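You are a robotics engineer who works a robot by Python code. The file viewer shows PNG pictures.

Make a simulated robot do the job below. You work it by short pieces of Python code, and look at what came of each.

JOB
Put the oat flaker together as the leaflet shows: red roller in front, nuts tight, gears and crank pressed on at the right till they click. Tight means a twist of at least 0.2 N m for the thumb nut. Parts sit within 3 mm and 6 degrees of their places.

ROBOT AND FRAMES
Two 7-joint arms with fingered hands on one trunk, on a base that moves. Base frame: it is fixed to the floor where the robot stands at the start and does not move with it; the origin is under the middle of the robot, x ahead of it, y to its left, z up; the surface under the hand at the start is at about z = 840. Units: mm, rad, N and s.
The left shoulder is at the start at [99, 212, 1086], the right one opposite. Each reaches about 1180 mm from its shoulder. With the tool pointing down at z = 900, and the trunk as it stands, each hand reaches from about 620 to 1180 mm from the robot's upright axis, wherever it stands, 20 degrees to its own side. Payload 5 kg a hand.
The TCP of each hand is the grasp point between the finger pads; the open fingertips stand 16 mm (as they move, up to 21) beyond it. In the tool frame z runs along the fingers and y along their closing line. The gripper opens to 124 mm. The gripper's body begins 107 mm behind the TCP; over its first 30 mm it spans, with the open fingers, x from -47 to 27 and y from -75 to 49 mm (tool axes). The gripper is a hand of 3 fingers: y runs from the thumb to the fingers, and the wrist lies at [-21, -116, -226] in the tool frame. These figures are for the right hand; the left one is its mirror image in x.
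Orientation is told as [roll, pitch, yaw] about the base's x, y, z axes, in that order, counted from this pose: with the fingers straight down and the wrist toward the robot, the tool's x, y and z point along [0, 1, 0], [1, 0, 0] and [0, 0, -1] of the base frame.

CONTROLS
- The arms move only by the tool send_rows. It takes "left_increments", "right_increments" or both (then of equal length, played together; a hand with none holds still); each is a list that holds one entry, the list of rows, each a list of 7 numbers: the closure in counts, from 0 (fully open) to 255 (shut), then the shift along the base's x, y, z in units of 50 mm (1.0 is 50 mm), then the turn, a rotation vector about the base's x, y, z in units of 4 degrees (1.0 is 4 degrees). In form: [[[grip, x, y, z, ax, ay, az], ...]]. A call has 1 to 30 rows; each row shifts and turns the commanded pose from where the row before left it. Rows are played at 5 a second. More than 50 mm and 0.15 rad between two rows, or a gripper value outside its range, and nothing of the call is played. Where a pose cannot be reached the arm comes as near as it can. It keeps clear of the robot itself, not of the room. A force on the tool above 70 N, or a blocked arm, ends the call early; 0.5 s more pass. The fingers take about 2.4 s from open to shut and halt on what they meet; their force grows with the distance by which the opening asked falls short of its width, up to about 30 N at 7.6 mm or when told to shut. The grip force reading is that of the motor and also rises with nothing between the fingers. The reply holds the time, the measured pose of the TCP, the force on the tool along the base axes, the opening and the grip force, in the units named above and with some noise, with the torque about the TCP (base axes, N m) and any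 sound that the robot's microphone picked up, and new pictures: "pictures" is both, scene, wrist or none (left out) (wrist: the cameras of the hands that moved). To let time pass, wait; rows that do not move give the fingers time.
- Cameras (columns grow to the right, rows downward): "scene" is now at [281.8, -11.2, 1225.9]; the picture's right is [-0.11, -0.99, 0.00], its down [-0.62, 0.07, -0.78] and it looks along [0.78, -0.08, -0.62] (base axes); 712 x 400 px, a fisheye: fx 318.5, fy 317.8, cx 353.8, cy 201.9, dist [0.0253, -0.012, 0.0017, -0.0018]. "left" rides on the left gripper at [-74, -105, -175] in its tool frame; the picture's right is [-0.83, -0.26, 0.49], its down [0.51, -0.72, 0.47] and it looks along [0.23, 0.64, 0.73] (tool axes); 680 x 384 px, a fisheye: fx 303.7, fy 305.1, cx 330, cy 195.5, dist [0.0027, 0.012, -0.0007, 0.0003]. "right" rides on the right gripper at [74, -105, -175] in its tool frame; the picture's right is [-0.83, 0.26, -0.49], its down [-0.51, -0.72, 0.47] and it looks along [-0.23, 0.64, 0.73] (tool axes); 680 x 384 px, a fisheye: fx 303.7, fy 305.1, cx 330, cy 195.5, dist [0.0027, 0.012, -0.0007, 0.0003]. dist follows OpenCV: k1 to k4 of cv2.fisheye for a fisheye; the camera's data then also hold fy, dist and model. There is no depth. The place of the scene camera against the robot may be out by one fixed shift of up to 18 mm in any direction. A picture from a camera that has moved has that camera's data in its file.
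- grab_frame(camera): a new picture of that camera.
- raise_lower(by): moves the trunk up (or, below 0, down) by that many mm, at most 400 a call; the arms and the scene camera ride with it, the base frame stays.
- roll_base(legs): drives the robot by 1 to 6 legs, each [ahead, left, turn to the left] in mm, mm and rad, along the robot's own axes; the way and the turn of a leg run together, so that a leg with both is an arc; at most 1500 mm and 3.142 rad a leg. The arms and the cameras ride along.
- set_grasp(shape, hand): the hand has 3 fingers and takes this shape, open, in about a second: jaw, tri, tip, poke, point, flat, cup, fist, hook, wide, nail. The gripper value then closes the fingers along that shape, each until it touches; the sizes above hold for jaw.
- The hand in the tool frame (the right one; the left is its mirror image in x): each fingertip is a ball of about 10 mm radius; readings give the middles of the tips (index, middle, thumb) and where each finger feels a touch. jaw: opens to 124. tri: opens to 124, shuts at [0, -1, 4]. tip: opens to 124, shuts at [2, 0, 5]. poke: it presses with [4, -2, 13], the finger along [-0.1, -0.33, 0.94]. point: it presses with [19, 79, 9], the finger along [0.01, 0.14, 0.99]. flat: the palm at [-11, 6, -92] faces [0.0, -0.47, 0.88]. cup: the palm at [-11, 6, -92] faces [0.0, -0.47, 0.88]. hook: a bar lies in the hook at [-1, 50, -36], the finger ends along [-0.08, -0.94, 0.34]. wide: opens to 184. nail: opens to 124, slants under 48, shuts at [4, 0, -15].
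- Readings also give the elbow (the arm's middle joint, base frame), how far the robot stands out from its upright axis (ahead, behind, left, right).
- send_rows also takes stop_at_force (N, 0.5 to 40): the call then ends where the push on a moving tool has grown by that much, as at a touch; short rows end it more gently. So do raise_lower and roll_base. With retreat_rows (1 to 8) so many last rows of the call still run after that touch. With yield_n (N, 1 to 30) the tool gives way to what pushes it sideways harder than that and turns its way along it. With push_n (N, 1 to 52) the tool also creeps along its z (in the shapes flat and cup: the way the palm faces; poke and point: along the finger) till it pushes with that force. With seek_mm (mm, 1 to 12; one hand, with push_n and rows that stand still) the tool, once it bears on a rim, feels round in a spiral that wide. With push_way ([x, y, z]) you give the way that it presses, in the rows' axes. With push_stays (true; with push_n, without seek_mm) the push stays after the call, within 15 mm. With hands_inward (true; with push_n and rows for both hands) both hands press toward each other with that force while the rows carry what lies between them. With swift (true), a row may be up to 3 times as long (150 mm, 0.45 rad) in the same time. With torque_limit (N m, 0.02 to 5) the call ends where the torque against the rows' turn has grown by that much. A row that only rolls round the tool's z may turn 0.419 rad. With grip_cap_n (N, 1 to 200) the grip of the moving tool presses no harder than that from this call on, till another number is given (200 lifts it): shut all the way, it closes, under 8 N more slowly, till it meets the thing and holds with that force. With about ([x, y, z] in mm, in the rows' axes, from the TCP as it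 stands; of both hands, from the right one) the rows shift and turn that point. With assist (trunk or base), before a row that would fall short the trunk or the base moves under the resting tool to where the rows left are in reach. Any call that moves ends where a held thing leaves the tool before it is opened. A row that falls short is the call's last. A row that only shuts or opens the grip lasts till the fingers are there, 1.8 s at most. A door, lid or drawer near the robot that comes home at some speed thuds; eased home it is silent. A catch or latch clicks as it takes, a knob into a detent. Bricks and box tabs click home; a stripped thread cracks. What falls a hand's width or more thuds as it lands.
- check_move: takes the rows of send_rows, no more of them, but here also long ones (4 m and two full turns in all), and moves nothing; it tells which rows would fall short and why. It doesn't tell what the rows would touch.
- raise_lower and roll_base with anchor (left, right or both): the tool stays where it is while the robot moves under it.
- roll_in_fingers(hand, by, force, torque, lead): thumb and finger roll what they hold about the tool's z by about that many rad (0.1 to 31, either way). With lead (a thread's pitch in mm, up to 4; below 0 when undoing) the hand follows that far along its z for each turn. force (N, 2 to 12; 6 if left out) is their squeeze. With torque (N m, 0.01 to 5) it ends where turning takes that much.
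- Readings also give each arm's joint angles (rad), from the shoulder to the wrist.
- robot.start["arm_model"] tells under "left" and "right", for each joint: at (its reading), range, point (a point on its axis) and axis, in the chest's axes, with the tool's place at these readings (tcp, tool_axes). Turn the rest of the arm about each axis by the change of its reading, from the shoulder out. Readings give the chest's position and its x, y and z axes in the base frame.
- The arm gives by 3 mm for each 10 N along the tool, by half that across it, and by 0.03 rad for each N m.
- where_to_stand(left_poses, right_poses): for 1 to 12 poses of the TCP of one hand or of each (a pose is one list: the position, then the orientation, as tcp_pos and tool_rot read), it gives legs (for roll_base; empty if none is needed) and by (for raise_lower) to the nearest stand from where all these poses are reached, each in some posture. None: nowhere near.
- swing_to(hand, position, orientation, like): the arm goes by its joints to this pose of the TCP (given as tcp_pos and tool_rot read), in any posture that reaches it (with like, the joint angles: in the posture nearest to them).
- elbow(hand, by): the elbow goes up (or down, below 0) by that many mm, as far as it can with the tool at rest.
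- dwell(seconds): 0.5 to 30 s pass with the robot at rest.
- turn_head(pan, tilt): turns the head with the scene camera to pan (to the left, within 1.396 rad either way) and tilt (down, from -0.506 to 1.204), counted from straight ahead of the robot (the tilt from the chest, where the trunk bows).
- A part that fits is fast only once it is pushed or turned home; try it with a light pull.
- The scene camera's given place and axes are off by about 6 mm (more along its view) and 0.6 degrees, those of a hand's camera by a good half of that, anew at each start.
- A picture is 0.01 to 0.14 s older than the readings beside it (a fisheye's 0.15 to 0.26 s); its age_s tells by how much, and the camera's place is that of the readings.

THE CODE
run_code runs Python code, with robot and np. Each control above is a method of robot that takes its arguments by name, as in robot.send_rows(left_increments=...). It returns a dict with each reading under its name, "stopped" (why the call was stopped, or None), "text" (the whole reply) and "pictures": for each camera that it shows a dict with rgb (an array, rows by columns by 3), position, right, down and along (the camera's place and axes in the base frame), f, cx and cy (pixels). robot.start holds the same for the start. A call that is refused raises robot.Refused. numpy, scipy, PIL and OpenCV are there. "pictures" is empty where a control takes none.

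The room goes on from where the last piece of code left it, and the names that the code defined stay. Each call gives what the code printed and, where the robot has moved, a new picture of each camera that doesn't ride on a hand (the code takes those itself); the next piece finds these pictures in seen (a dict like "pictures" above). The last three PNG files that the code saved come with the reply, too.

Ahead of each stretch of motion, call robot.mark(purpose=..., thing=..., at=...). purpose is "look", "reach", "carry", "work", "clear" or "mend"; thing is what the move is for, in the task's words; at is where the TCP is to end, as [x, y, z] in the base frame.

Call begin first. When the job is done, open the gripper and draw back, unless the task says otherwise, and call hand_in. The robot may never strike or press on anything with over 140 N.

Request:
begin()

```text
The code runs in /workdir/runs/start0.
t: 0.0
left_tcp_pos: [626.5, 296.4, 1069.4]
left_tool_rot: [0.0, -0.001, 0.001]
left_force: [0.1, 0.2, 0.1]
left_wrist_torque: [0.03, -0.01, 0.0]
left_opening: 123.5
left_finger_force: 0.1
left_shape: jaw
left_fingertips: [[-8.6, 70.6, 3.7], [15.7, 70.8, 5.5], [-0.3, -71.8, 1.8]]
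left_joint angles: [1.698, 0.93, -0.367, 2.22, 1.161, -2.011, 0.81]
left_elbow: [374.3, 589.4, 971.0]
right_tcp_pos: [637.8, -273.1, 1113.3]
right_tool_rot: [-0.002, -0.001, 0.002]
right_force: [0.8, -0.2, 0.6]
right_wrist_torque: [0.0, 0.0, 0.0]
right_opening: 123.8
right_finger_force: 0.0
right_shape: jaw
right_fingertips: [[9.3, 71.6, 3.7], [-16.1, 71.9, 5.3], [0.2, -71.2, 1.6]]
right_joint angles: [1.946, 0.965, -0.595, 2.157, -1.887, 1.953, -2.251]
right_elbow: [387.1, -594.4, 1040.9]
trunk travel left (down, up): [-275.0, 288.0]
robot x, y, heading: [2.4, 0.5, -0.003]
stands out: [733.0, 297.0, 685.0, 690.0]
chest position: [82.6, 0.7, 1097.5]
chest axes: [[0.8074, 0.0, -0.59], [0.0, 1.0, 0.0], [0.59, 0.0, 0.8074]]
head pan, tilt: [-0.106, 0.672]
at 0 s; pictures: scene
```

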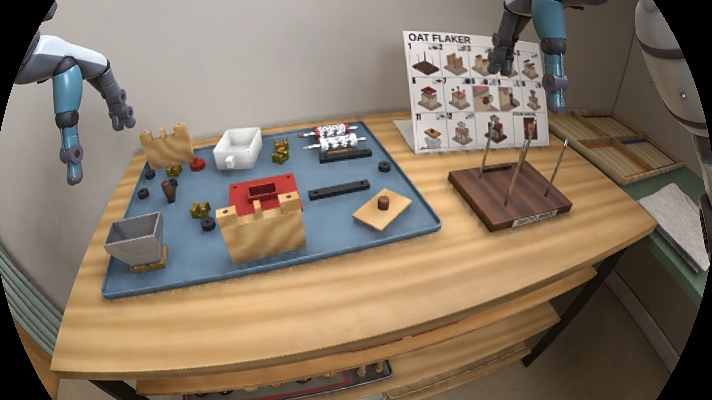

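```python
import numpy as np, cv2, json
from PIL import Image
print(robot.start.keys())
s=robot.start['pictures']['scene']
print({k:v for k,v in s.items() if k!='rgb'})
P={}
for c in ['scene','left','right']:
    r=robot.grab_frame(camera=c)
    print(r.keys())
    P[c]=r['pictures'][c] if 'pictures' in r else r
    print({k:v for k,v in P[c].items() if k!='rgb'})
    Image.fromarray(P[c]['rgb']).resize((P[c]['rgb'].shape[1]*2,P[c]['rgb'].shape[0]*2),Image.LANCZOS).save(f'{c}0.png')
print(robot.start['arm_model'])
```

```text
dict_keys(['stopped', 'text', 't', 'left_tcp_pos', 'left_tool_rot', 'left_force', 'left_wrist_torque', 'left_opening', 'left_finger_force', 'left_shape', 'left_fingertips', 'left_joint angles', 'left_elbow', 'right_tcp_pos', 'right_tool_rot', 'right_force', 'right_wrist_torque', 'right_opening', 'right_finger_force', 'right_shape', 'right_fingertips', 'right_joint angles', 'right_elbow', 'trunk travel left (down, up)', 'robot x, y, heading', 'stands out', 'chest position', 'chest axes', 'head pan, tilt', 'pictures', 'arm_model'])
{'position': array([ 281.8,  -11.2, 1225.9]), 'right': array([-0.1069, -0.9943,  0.    ]), 'down': array([-0.6196,  0.0666, -0.7821]), 'along': array([ 0.7776, -0.0836, -0.6231]), 'f': 318.5, 'cx': 353.8, 'cy': 201.9, 'fy': 317.8, 'dist': array([ 0.0253, -0.012 ,  0.0017, -0.0018]), 'model': 'fisheye', 'age_s': 0.206}
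dict_keys(['stopped', 'text', 'taken', 'pictures'])
{'position': array([ 281.8,  -11.2, 1225.9]), 'right': array([-0.1069, -0.9943,  0.    ]), 'down': array([-0.6196,  0.0666, -0.7821]), 'along': array([ 0.7776, -0.0836, -0.6231]), 'f': 318.5, 'cx': 353.8, 'cy': 201.9, 'fy': 317.8, 'dist': array([ 0.0253, -0.012 ,  0.0017, -0.0018]), 'model': 'fisheye', 'age_s': 0.206}
dict_keys(['stopped', 'text', 'taken', 'pictures'])
{'position': array([ 522.3,  221.3, 1244.3]), 'right': array([-0.2635, -0.8293, -0.4928]), 'down': array([-0.7201,  0.509 , -0.4716]), 'along': array([ 0.6419,  0.2307, -0.7313]), 'f': 303.7, 'cx': 330.0, 'cy': 195.5, 'fy': 305.1, 'dist': array([ 0.0027,  0.012 , -0.0007,  0.0003]), 'model': 'fisheye', 'age_s': 0.232}
dict_keys(['stopped', 'text', 'taken', 'pictures'])
{'position': array([ 532.7, -197.4, 1287.3]), 'right': array([ 0.2615, -0.8296,  0.4933]), 'down': array([-0.7212, -0.5076, -0.4713]), 'along': array([ 0.6414, -0.2326, -0.731 ]), 'f': 303.7, 'cx': 330.0, 'cy': 195.5, 'fy': 305.1, 'dist': array([ 0.0027,  0.012 , -0.0007,  0.0003]), 'model': 'fisheye', 'age_s': 0.2}
{'left': {'at': [1.6989, 0.93078, -0.36652, 2.22023, 1.16012, -2.0101, 0.80983], 'range': [[-1.15192, 2.96706], [-0.40143, 2.56563], [-2.56563, 2.56563], [0.03491, 2.51327], [-2.86234, 2.86234], [-2.00713, 2.00713], [-3.00197, 3.00197]], 'point': [[20.0, 127.9, 0.0], [20.0, 211.7, 0.0], [105.0, 326.8, 10.9], [309.3, 587.7, 71.1], [297.9, 513.4, 196.0], [230.0, 316.6, 412.4], [282.6, 316.6, 396.4]], 'axis': [[0.0, -1.0, 0.0], [-0.1277, 0.0, 0.9918], [-0.5924, -0.802, -0.0763], [0.7884, -0.5576, -0.2597], [0.2262, 0.6554, -0.7206], [-0.2098, -0.6896, -0.6931], [-0.9571, 0.0, 0.2897]], 'slides': [False, False, False, False, False, False, False], 'tcp': [456.5, 295.3, 298.6], 'tool_axes':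 [[0.0, 1.0, 0.0], [0.8074, 0.0, 0.59], [0.59, 0.0, -0.8074]]}, 'right': {'at': [1.94604, 0.96552, -0.59516, 2.15775, -1.8867, 1.95355, -2.25147], 'range': [[-1.15192, 2.96706], [-0.40143, 2.56563], [-2.56563, 2.56563], [0.03491, 2.51327], [-2.86234, 2.86234], [-2.00713, 2.00713], [-3.00197, 3.00197]], 'point': [[20.0, -128.0, 0.0], [20.0, -211.7, 0.0], [96.0, -329.8, 29.9], [277.8, -593.7, 133.5], [269.4, -510.0, 252.6], [212.8, -293.5, 452.8], [265.5, -293.5, 436.9]], 'axis': [[0.0, -1.0, 0.0], [0.3665, 0.0, -0.9304], [0.5294, -0.8224, 0.2085], [-0.839, -0.4711, 0.2721], [-0.1886, 0.721, 0.6667], [-0.2245, 0.6293, -0.744], [0.9573, -0.0003, -0.2891]], 'slides': [False, False, False, False, False, False, False], 'tcp': [439.4, -272.3, 339.2], 'tool_axes': [[0.0003, 1.0, -0.0002], [0.807, -0.0001, 0.5906], [0.5906, -0.0003, -0.807]]}}
at 0 s; pictures: scene0.png, left0.png, right0.png
```

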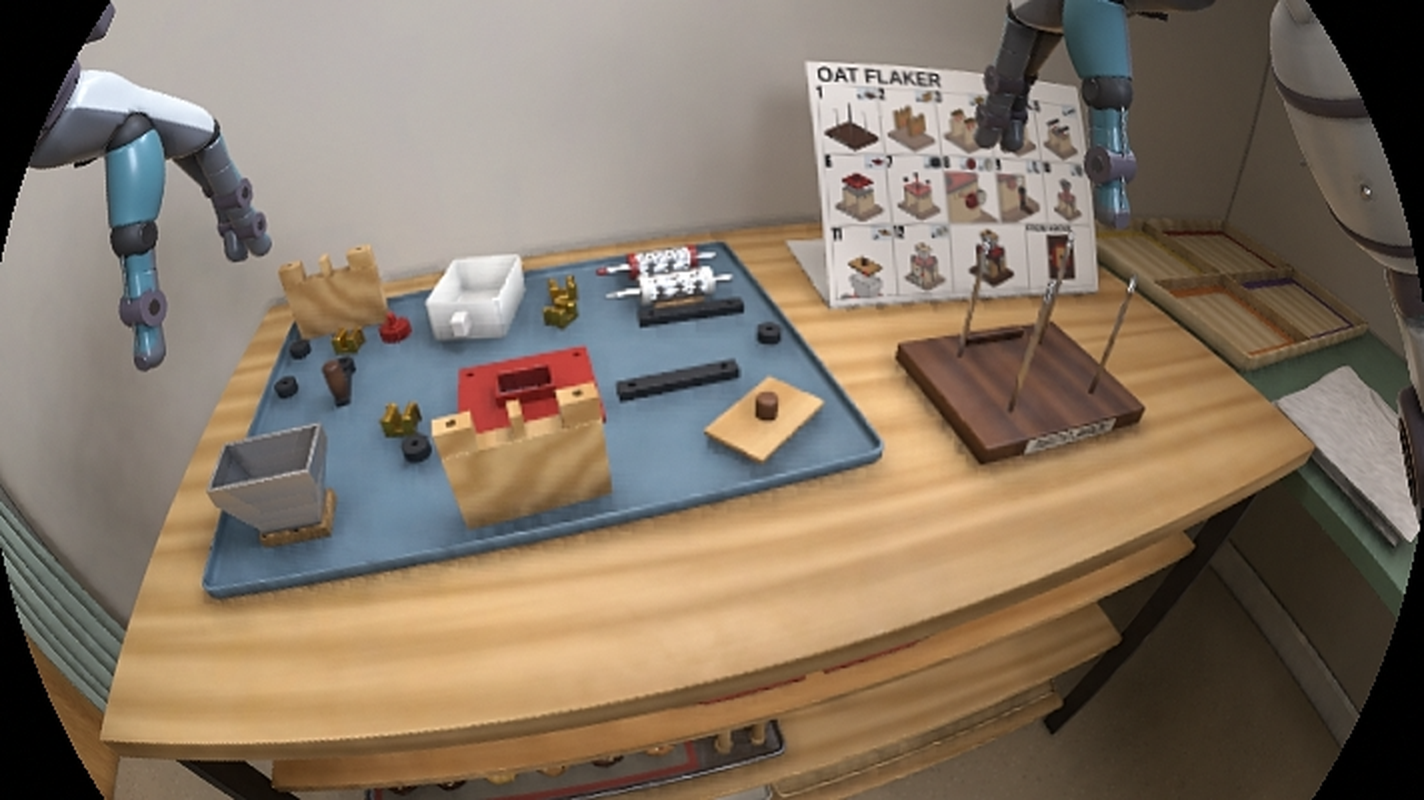

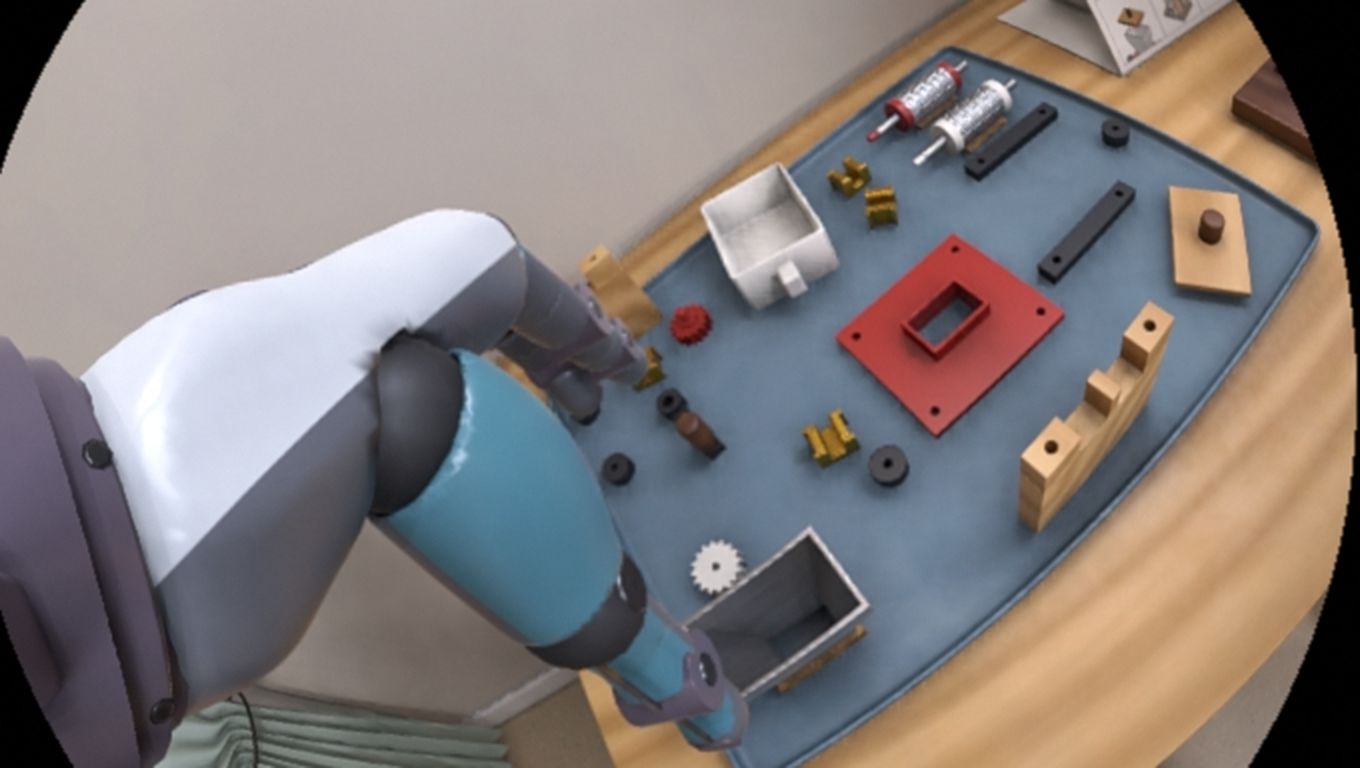

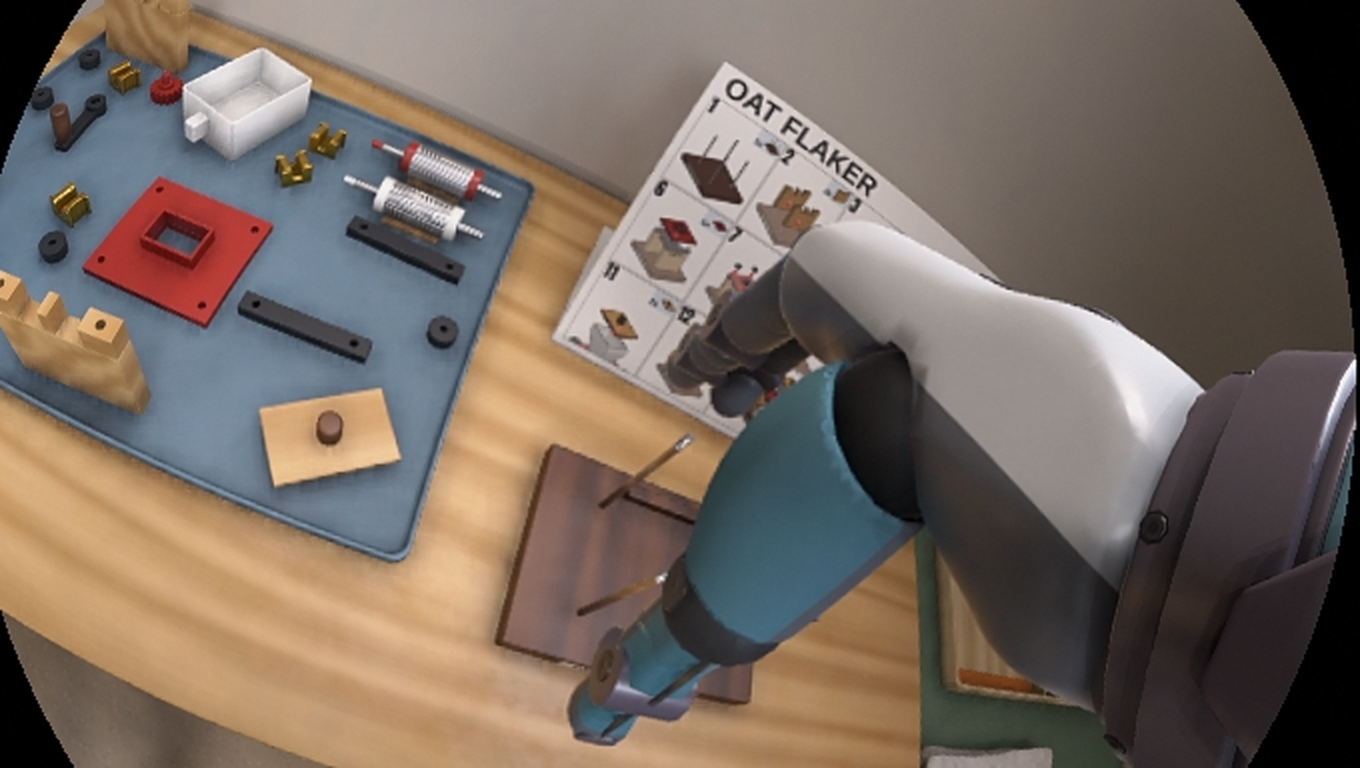

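```python
from scipy.spatial.transform import Rotation as Rot
def grab(c,n=4):
    ims=[]
    for i in range(n):
        p=robot.grab_frame(camera=c)['pictures'][c]
        ims.append(p['rgb'].astype(np.float32))
    p=dict(p); p['rgb']=np.clip(np.mean(ims,0),0,255).astype(np.uint8); p['name']=c
    return p
def ray(p,u,v):
    x=(u-p['cx'])/p['f']; y=(v-p['cy'])/p['fy']
    td=np.hypot(x,y); k=p['dist']; th=td
    for _ in range(12):
        f=th*(1+k[0]*th**2+k[1]*th**4+k[2]*th**6+k[3]*th**8)-td
        df=1+3*k[0]*th**2+5*k[1]*th**4+7*k[2]*th**6+9*k[3]*th**8
        th-=f/df
    s=np.sin(th)/max(td,1e-9)
    d=x*s*np.array(p['right'])+y*s*np.array(p['down'])+np.cos(th)*np.array(p['along'])
    return d/np.linalg.norm(d)
def proj(p,X):
    X=np.asarray(X,float); d=X-p['position']
    x=d@p['right'];y=d@p['down'];z=d@p['along']
    r=np.hypot(x,y); th=np.arctan2(r,z); k=p['dist']
    td=th*(1+k[0]*th**2+k[1]*th**4+k[2]*th**6+k[3]*th**8)
    s=td/np.maximum(r,1e-9)
    return np.stack([p['cx']+p['f']*x*s,p['cy']+p['fy']*y*s],-1)
def onz(p,u,v,z):
    d=ray(p,u,v); t=(z-p['position'][2])/d[2]; return p['position']+t*d
def tri(*obs):
    A=np.zeros((3,3));b=np.zeros(3)
    for p,u,v in obs:
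        d=ray(p,u,v);M=np.eye(3)-np.outer(d,d);A+=M;b+=M@p['position']
    X=np.linalg.solve(A,b)
    return X,[round(float(np.linalg.norm(np.cross(X-p['position'],ray(p,u,v)))),1) for p,u,v in obs]
def crop(p,u0,v0,u1,v1,s,name,grid=10,pts=None):
    im=p['rgb'][v0:v1,u0:u1]
    im=cv2.resize(im,None,fx=s,fy=s,interpolation=cv2.INTER_CUBIC).copy()
    if grid:
        for u in range((u0//grid+1)*grid,u1,grid):
            x=int((u-u0+0.5)*s); cv2.line(im,(x,0),(x,8),(255,255,0),1)
            if u%(2*grid)==0: cv2.putText(im,str(u),(x-12,20),0,0.4,(255,255,0),1)
        for v in range((v0//grid+1)*grid,v1,grid):
            y=int((v-v0+0.5)*s); cv2.line(im,(0,y),(8,y),(255,255,0),1)
            if v%(2*grid)==0: cv2.putText(im,str(v),(10,y+4),0,0.4,(255,255,0),1)
    if pts is not None:
        for X in pts:
            u,v=proj(p,X); cv2.drawMarker(im,(int((u-u0+0.5)*s),int((v-v0+0.5)*s)),(0,255,0),cv2.MARKER_CROSS,10,1)
    Image.fromarray(im).save(name)
def planeview(p,O,ex,ey,w,h,s):
    # rectified view: O top-left, ex right, ey down (mm), s px/mm
    a,b=np.meshgrid((np.arange(int(w*s))+.5)/s,(np.arange(int(h*s))+.5)/s)
    X=np.array(O)+a[...,None]*np.array(ex)+b[...,None]*np.array(ey)
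    uv=proj(p,X).astype(np.float32)
    return cv2.remap(p['rgb'],uv[...,0],uv[...,1],cv2.INTER_CUBIC)
S0=grab('scene',8);L0=grab('left',8);R0=grab('right',8)
crop(S0,395,20,565,160,7,'a.png',0)
crop(S0,440,130,590,240,8,'b.png')
crop(R0,270,20,480,220,5,'c.png',0)
```

```text
at 0 s; pictures: a.png, b.png, c.png
```

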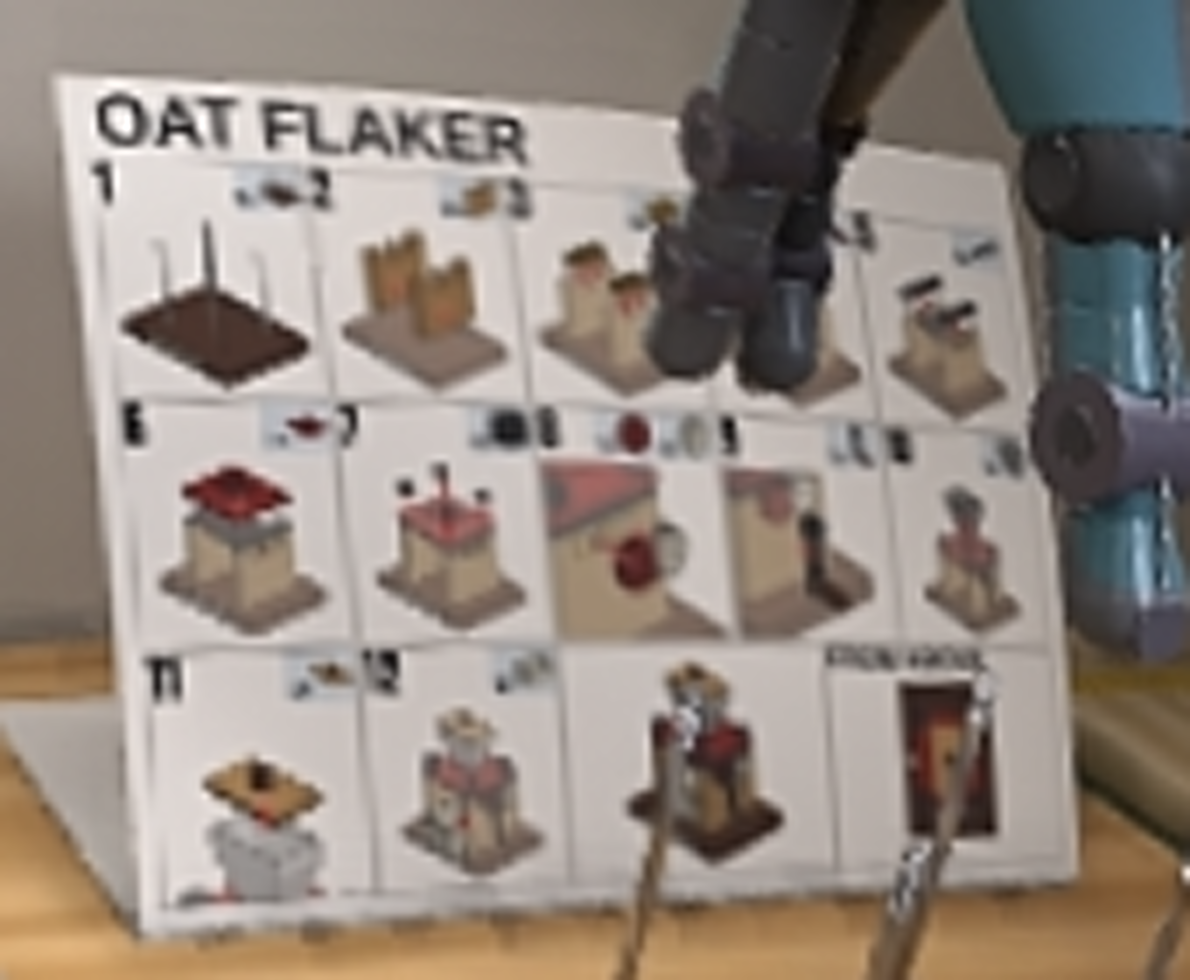

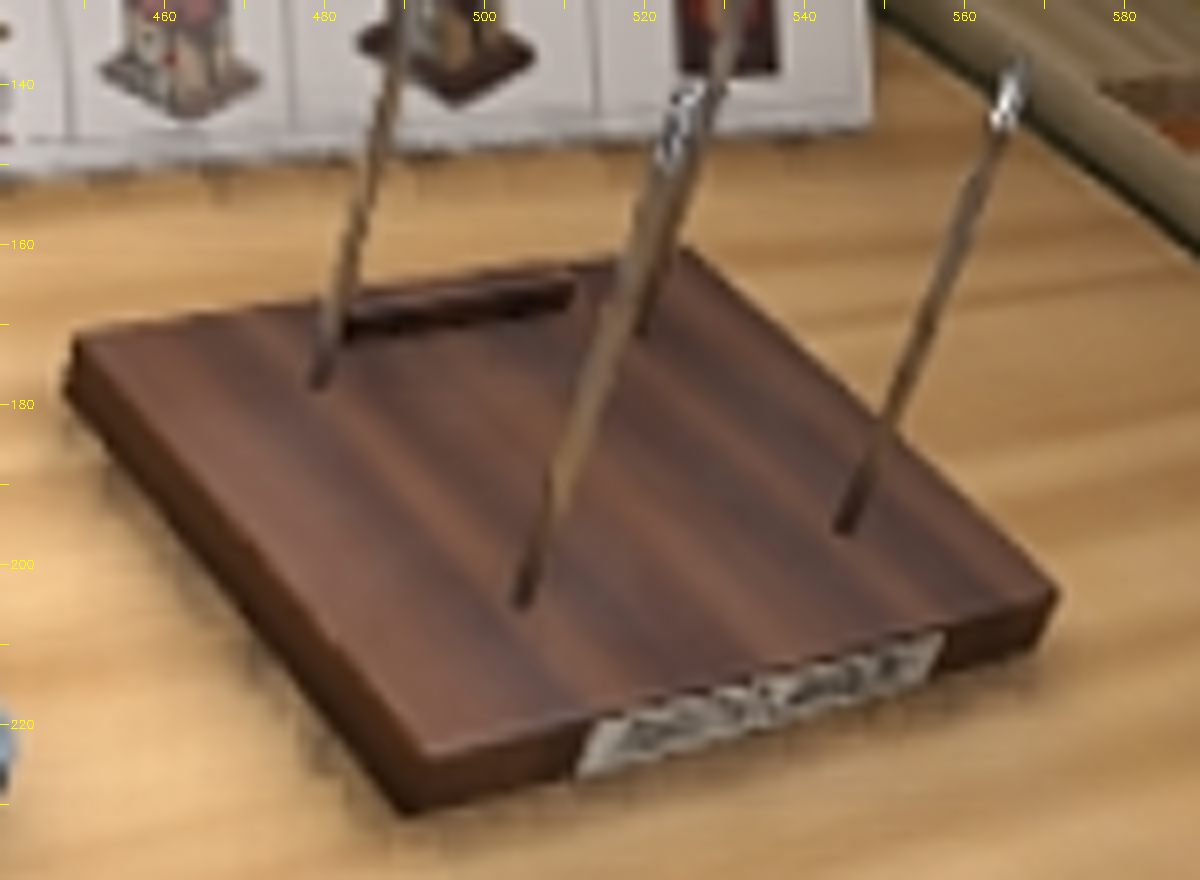

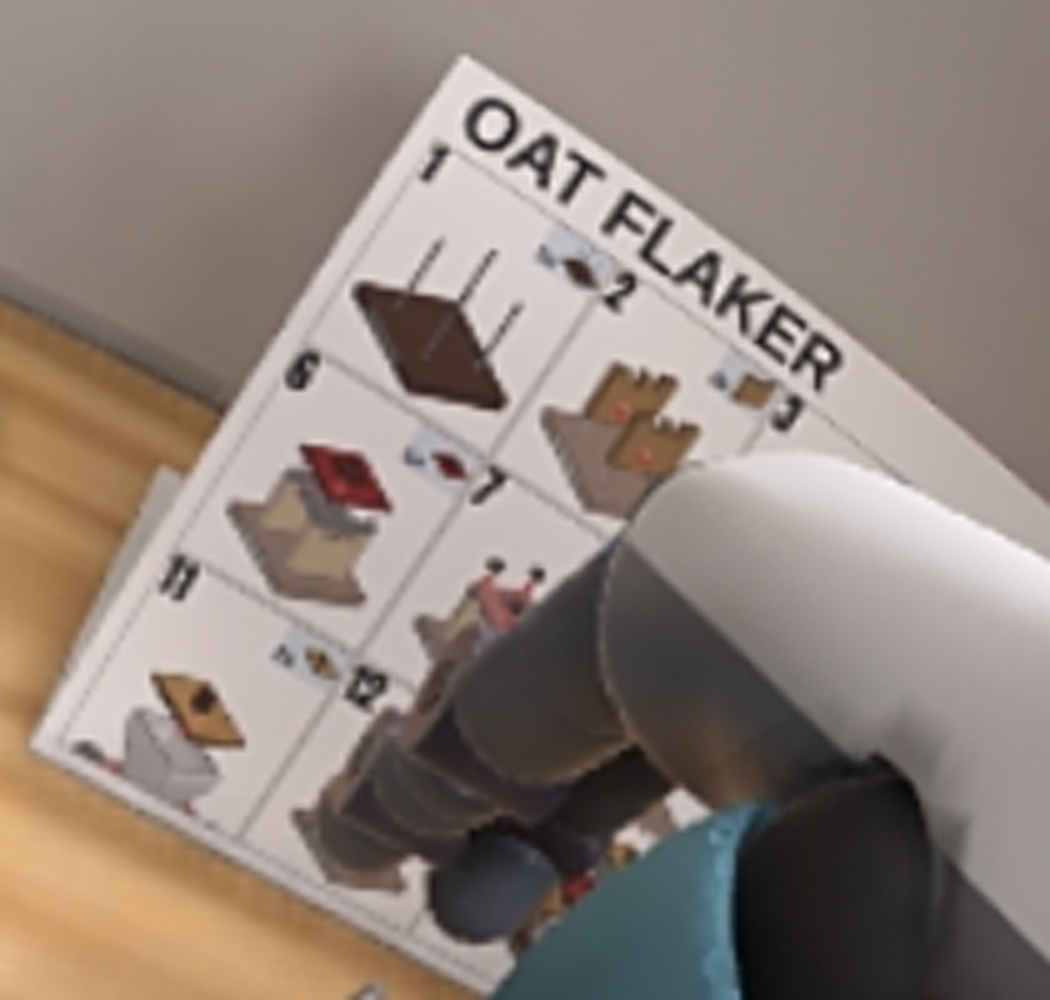

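```python
crop(L0,400,15,670,200,5,'a.png')
crop(L0,280,110,600,384,4,'b.png')
crop(R0,0,0,290,260,4,'c.png')
```

```text
at 0 s; pictures: a.png, b.png, c.png
```

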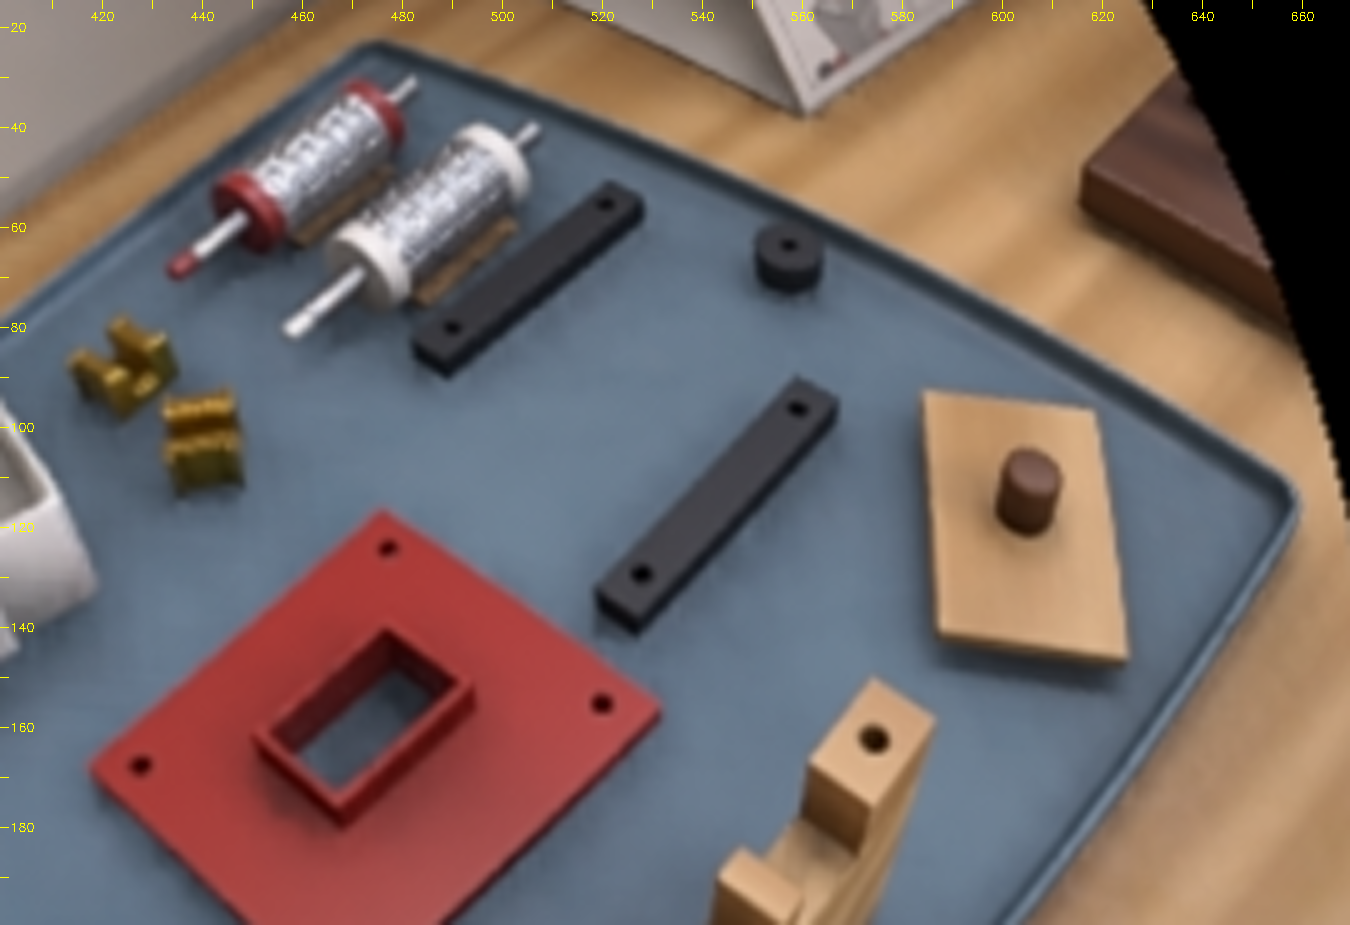

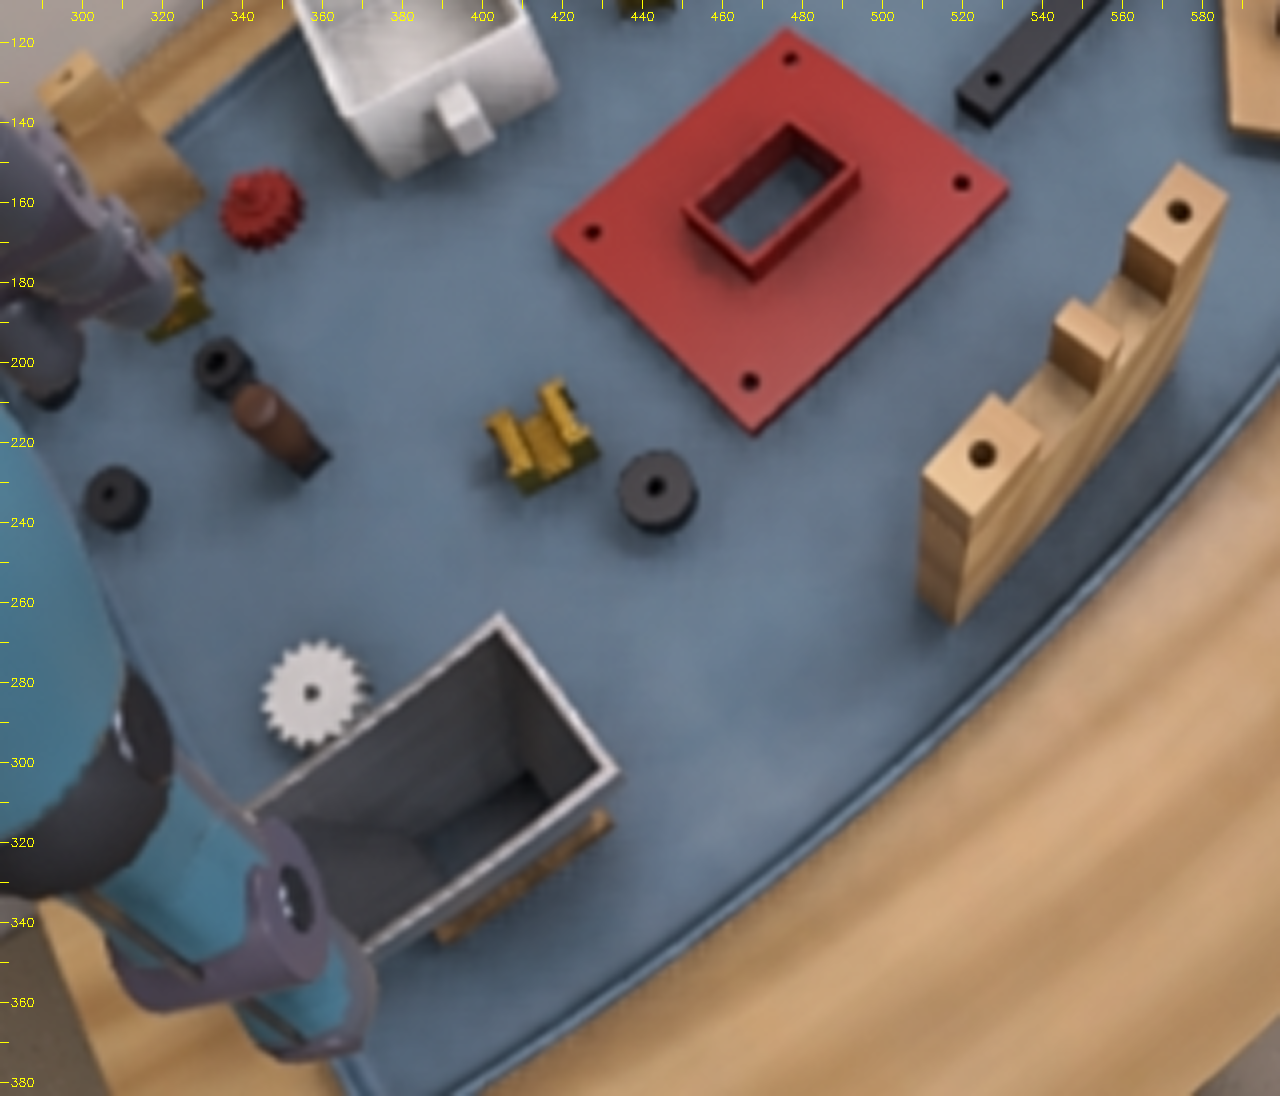

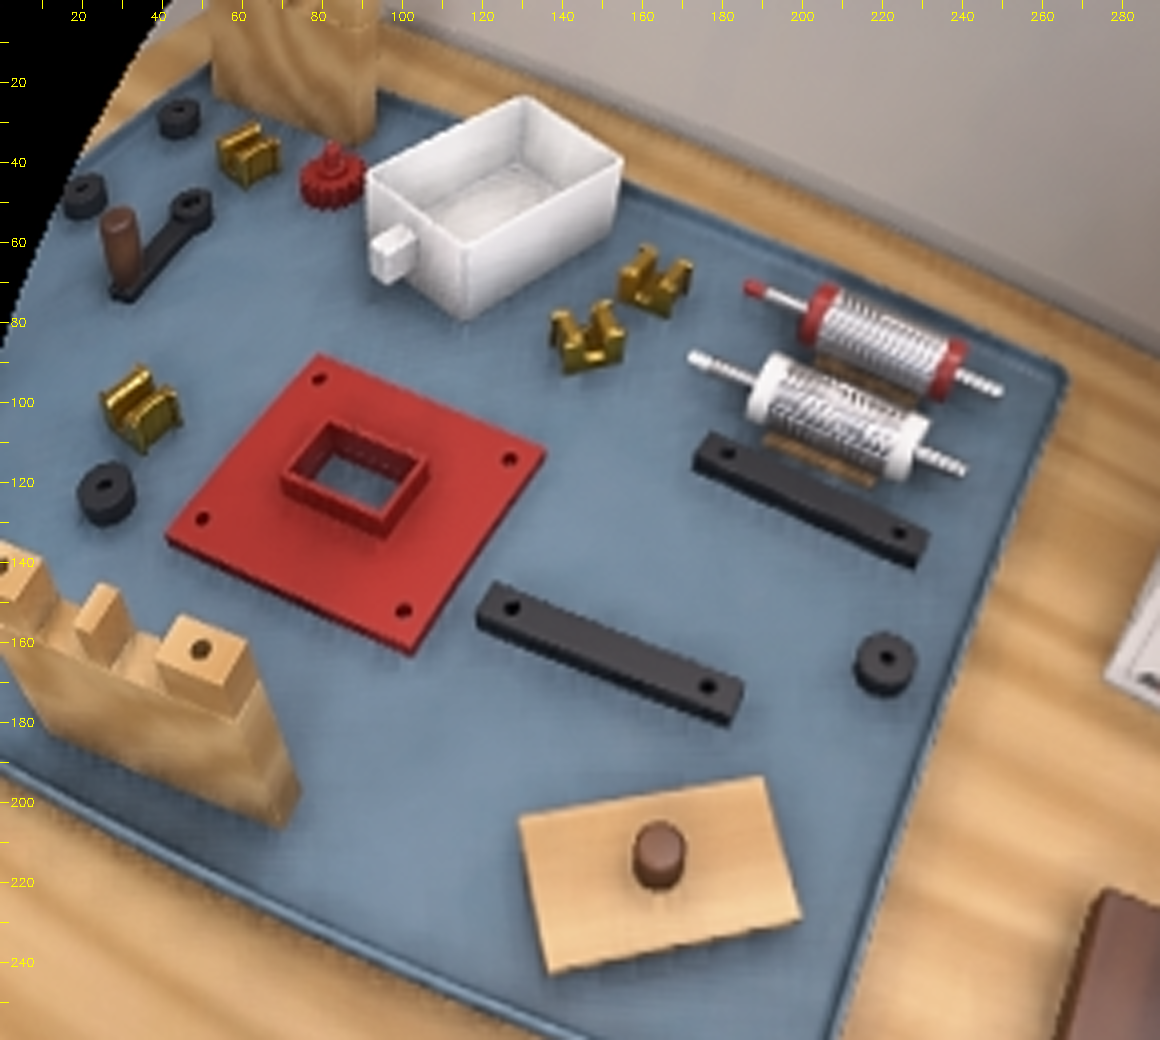

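```python
crop(S0,95,110,315,305,6,'a.png')
crop(S0,260,110,450,250,7,'b.png')
crop(R0,235,200,400,365,7,'c.png')
```

```text
at 0 s; pictures: a.png, b.png, c.png
```

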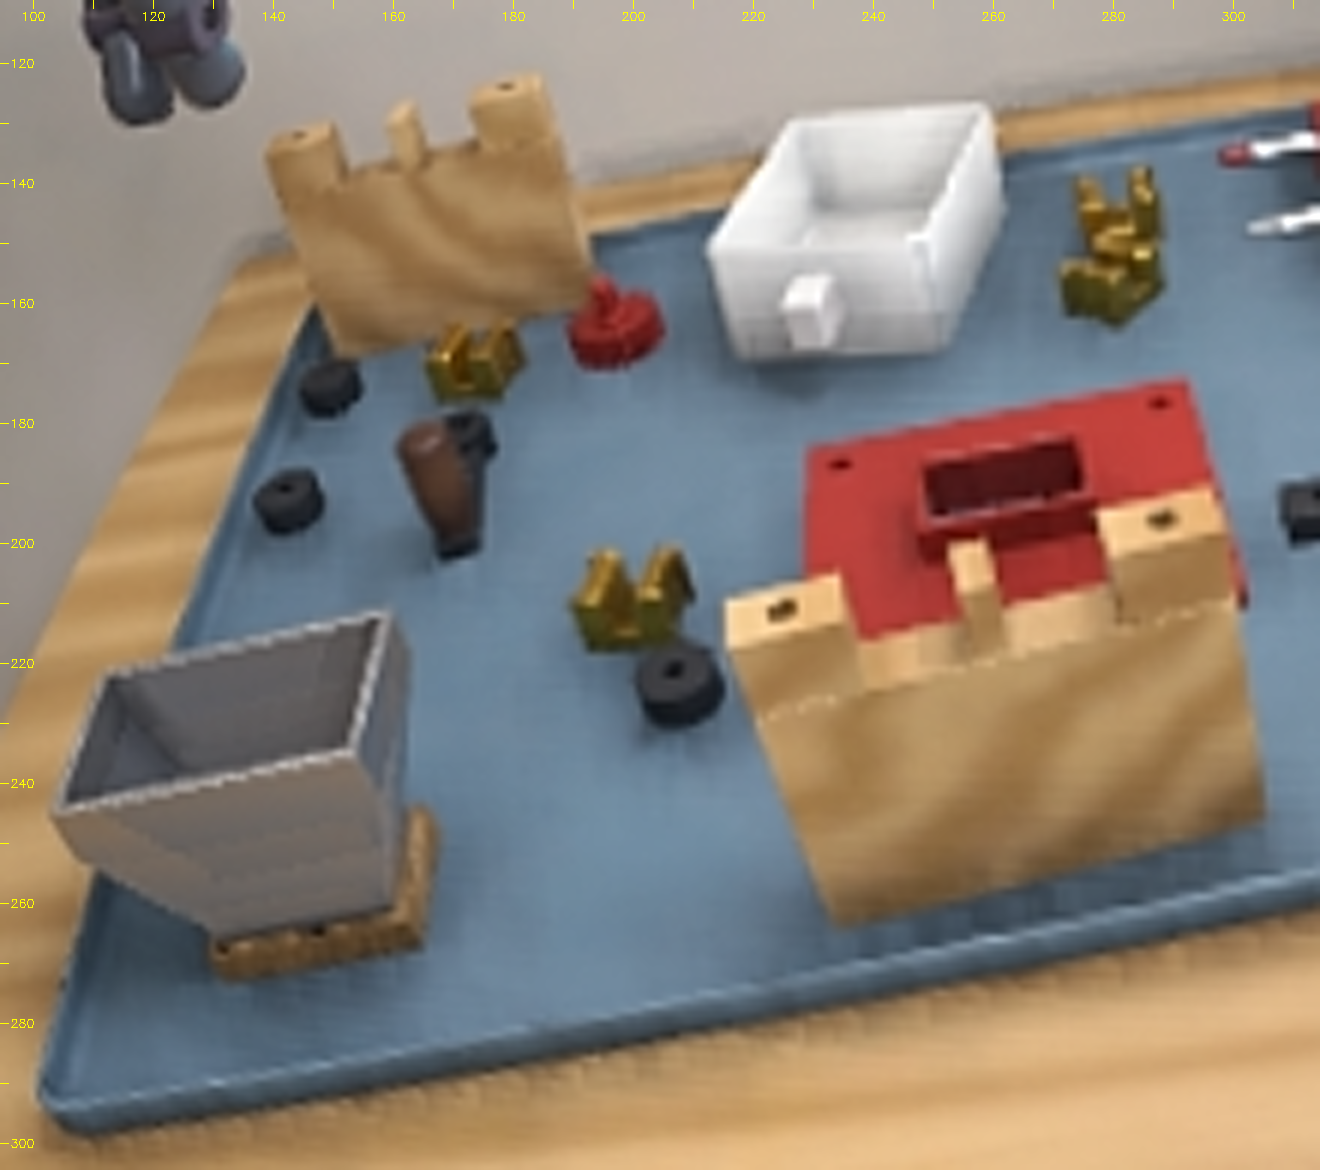

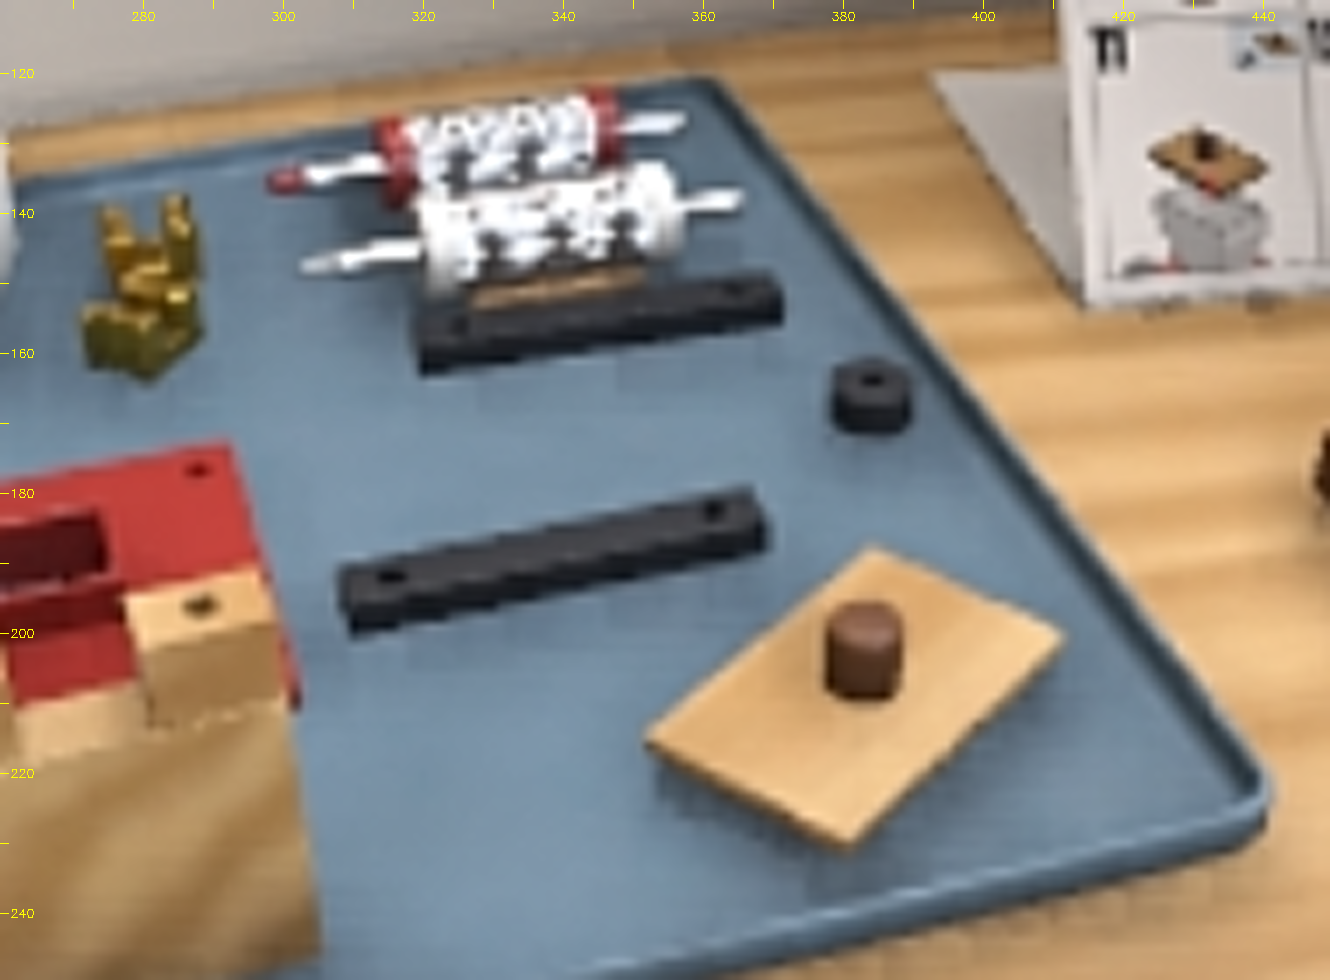

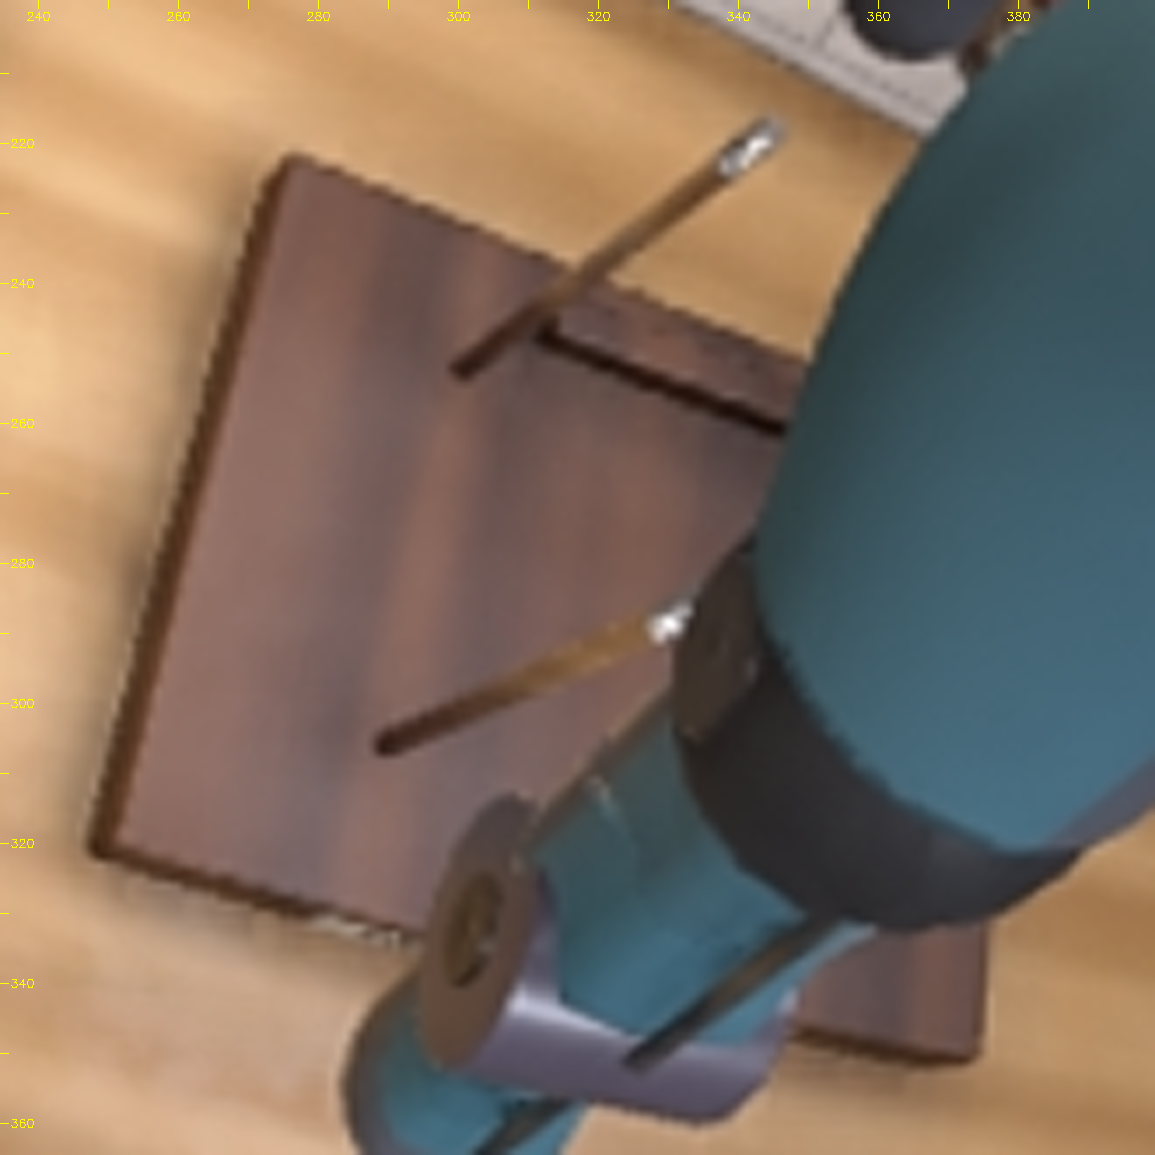

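```python
def C(u0,v0,s): return lambda x,y:(u0+x/s-0.5,v0+y/s-0.5)
La=C(400,15,5);Lb=C(280,110,4);Rc=C(0,0,4);Sa=C(95,110,6);Sb=C(260,110,7);Rb=C(235,200,7);Sc=C(440,130,8)
obs0={
'plFR':dict(L=La(388,548),R=Rc(510,459),S=Sa(1160,403)),
'plFL':dict(L=La(140,765),R=Rc(319,379),S=Sa(840,464)),
'plNR':dict(L=La(602,703),R=Rc(403,610)),
'plNL':dict(L=Lb(750,381),R=Rc(202,518)),
'b1L':dict(L=La(641,573),R=Rc(512,608),S=Sb(391,576)),
'b1R':dict(L=La(798,408),R=Rc(708,686),S=Sb(714,511)),
'b2L':dict(L=La(452,327),R=Rc(727,454),S=Sb(459,325)),
'b2R':dict(L=La(605,203),R=Rc(899,533),S=Sb(735,289)),
'nutR':dict(L=La(788,245),R=Rc(887,658),S=Sb(872,380)),
'w1R':dict(L=La(874,739),R=Rc(201,650),S=Sa(1162,519)),
'w1L':dict(L=Lb(982,454),R=Rc(2,566),S=Sa(782,609)),
'lid1':dict(L=La(923,391),R=Rc(762,776),S=Sb(874,546)),
'lid2':dict(L=La(1095,410),R=Rc(801,916),S=Sb(1065,633)),
'lid3':dict(L=La(1128,657),R=Rc(550,973),S=Sb(849,843)),
'lid4':dict(L=La(938,632),R=Rc(520,817),S=Sb(645,739)),
'lidk':dict(L=La(1030,468),R=Rc(659,845),S=Sb(864,622)),
'nutM':dict(L=Lb(656,486),R=Rc(105,485),S=Sa(675,670)),
'nutLN':dict(L=Lb(109,494),R=Rc(84,187),S=Sa(287,488)),
'nutLF':dict(R=Rc(179,111),S=Sa(329,372)),
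'crhub':dict(L=Lb(216,362),R=Rc(192,202)),
'crknob':dict(L=Lb(255,405),R=Rc(119,217),S=Sa(423,437)),
'w2R':dict(L=Lb(66,76),S=Sa(506,87)),
'baseFL':dict(L=La(1083,172),R=Rb(290,156),S=Sc(78,337)),
'baseNL':dict(R=Rb(112,846),S=Sc(425,757)),
'baseNR':dict(R=Rb(979,1050),S=Sc(1058,590)),
'rodFL':dict(R=Rb(460,372),S=Sc(319,385)),
'rodNL':dict(R=Rb(385,746),S=Sc(522,601)),
}
cams={'L':L0,'R':R0,'S':S0}
for k,o in obs0.items():
    X,e=tri(*[(cams[c],*uv) for c,uv in o.items()])
    s=''
    if 'L' in o and 'R' in o:
        X2,e2=tri(*[(cams[c],*o[c]) for c in 'LR']); s=f'LR {X2.round(1)} {e2}'
    print(k,X.round(1),e,s)
```

```text
plFR [824.2  67.  862.7] [3.1, 3.8, 5.0] LR [825.7  68.1 856.8] [1.2, 1.2]
plFL [803.5 176.3 861.8] [2.7, 4.0, 4.6] LR [805.2 178.2 855.6] [1.4, 1.4]
plNR [735.5  50.7 857.1] [0.7, 0.7] LR [735.5  50.7 857.1] [0.7, 0.7]
plNL [715.3 160.5 855.6] [0.6, 0.6] LR [715.3 160.5 855.6] [0.6, 0.6]
b1L [762.   11.  866.2] [3.1, 3.2, 4.5] LR [762.7  11.8 860.9] [1.1, 1.1]
b1R [779.8 -78.  867.9] [3.7, 2.8, 5.0] LR [780.8 -77.4 862.4] [0.7, 0.7]
b2L [887.9 -11.7 868. ] [3.5, 4.5, 5.8] LR [890.2 -11.  861.4] [1.7, 1.7]
b2R [ 900.9 -100.8  868.5] [3.3, 4.3, 5.4] LR [ 903.3 -100.8  862.4] [1.8, 1.8]
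nutR [ 834.4 -132.2  873. ] [3.9, 3.5, 5.6] LR [ 836.2 -132.2  866.8] [1.2, 1.2]
w1R [641.1  44.3 951.5] [2.9, 2.5, 4.1] LR [640.9  45.  947.3] [0.3, 0.3]
w1L [618.7 133.4 950.3] [2.5, 2.7, 3.8] LR [618.4 134.1 945.7] [0.1, 0.1]
lid1 [ 757.8 -118.3  868.8] [3.9, 2.4, 5.1] LR [ 758.7 -117.7  863.3] [0.6, 0.6]
lid2 [ 715.1 -160.7  869.6] [3.7, 1.4, 4.6] LR [ 715.6 -160.1  864.9] [0.1, 0.1]
lid3 [647.2 -93.1 866.5] [3.2, 1.7, 3.9] LR [647.  -92.7 862. ] [0.2, 0.2]
lid4 [690.1 -49.7 865.6] [3.3, 1.6, 4.0] LR [690.2 -49.  861.2] [0.1, 0.1]
lidk [ 703.2 -105.   887. ] [3.3, 2.5, 4.4] LR [ 703.5 -104.3  882.4] [1.0, 1.0]
nutM [695.9 206.5 867.8] [2.3, 3.1, 3.7] LR [696.5 208.3 862.2] [0.6, 0.6]
nutLN [810.6 398.5 867.8] [2.3, 4.0, 4.1] LR [813.6 403.5 860.3] [1.1, 1.1]
nutLF [881.2 405.8 874.2] [4.5, 4.5] 
crhub [845.7 339.3 859. ] [1.5, 1.5] LR [845.7 339.3 859. ] [1.5, 1.5]
crknob [788.7 317.7 897.9] [2.1, 3.8, 4.0] LR [790.9 320.9 891.7] [1.1, 1.1]
w2R [942.1 325.9 959.8] [2.4, 2.4] 
baseFL [ 790.1 -259.1  874.7] [5.2, 2.4, 6.8] LR [ 792.  -259.4  867.7] [0.4, 0.4]
baseNL [ 624.1 -281.1  884.4] [1.0, 1.0] 
baseNR [ 654.5 -484.4  887.4] [3.6, 3.6] 
rodFL [ 749.9 -310.2  891.4] [0.8, 0.8] 
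rodNL [ 665.5 -324.5  889.7] [1.7, 1.7]
at 0 s; pictures: none, as the robot has not moved
```

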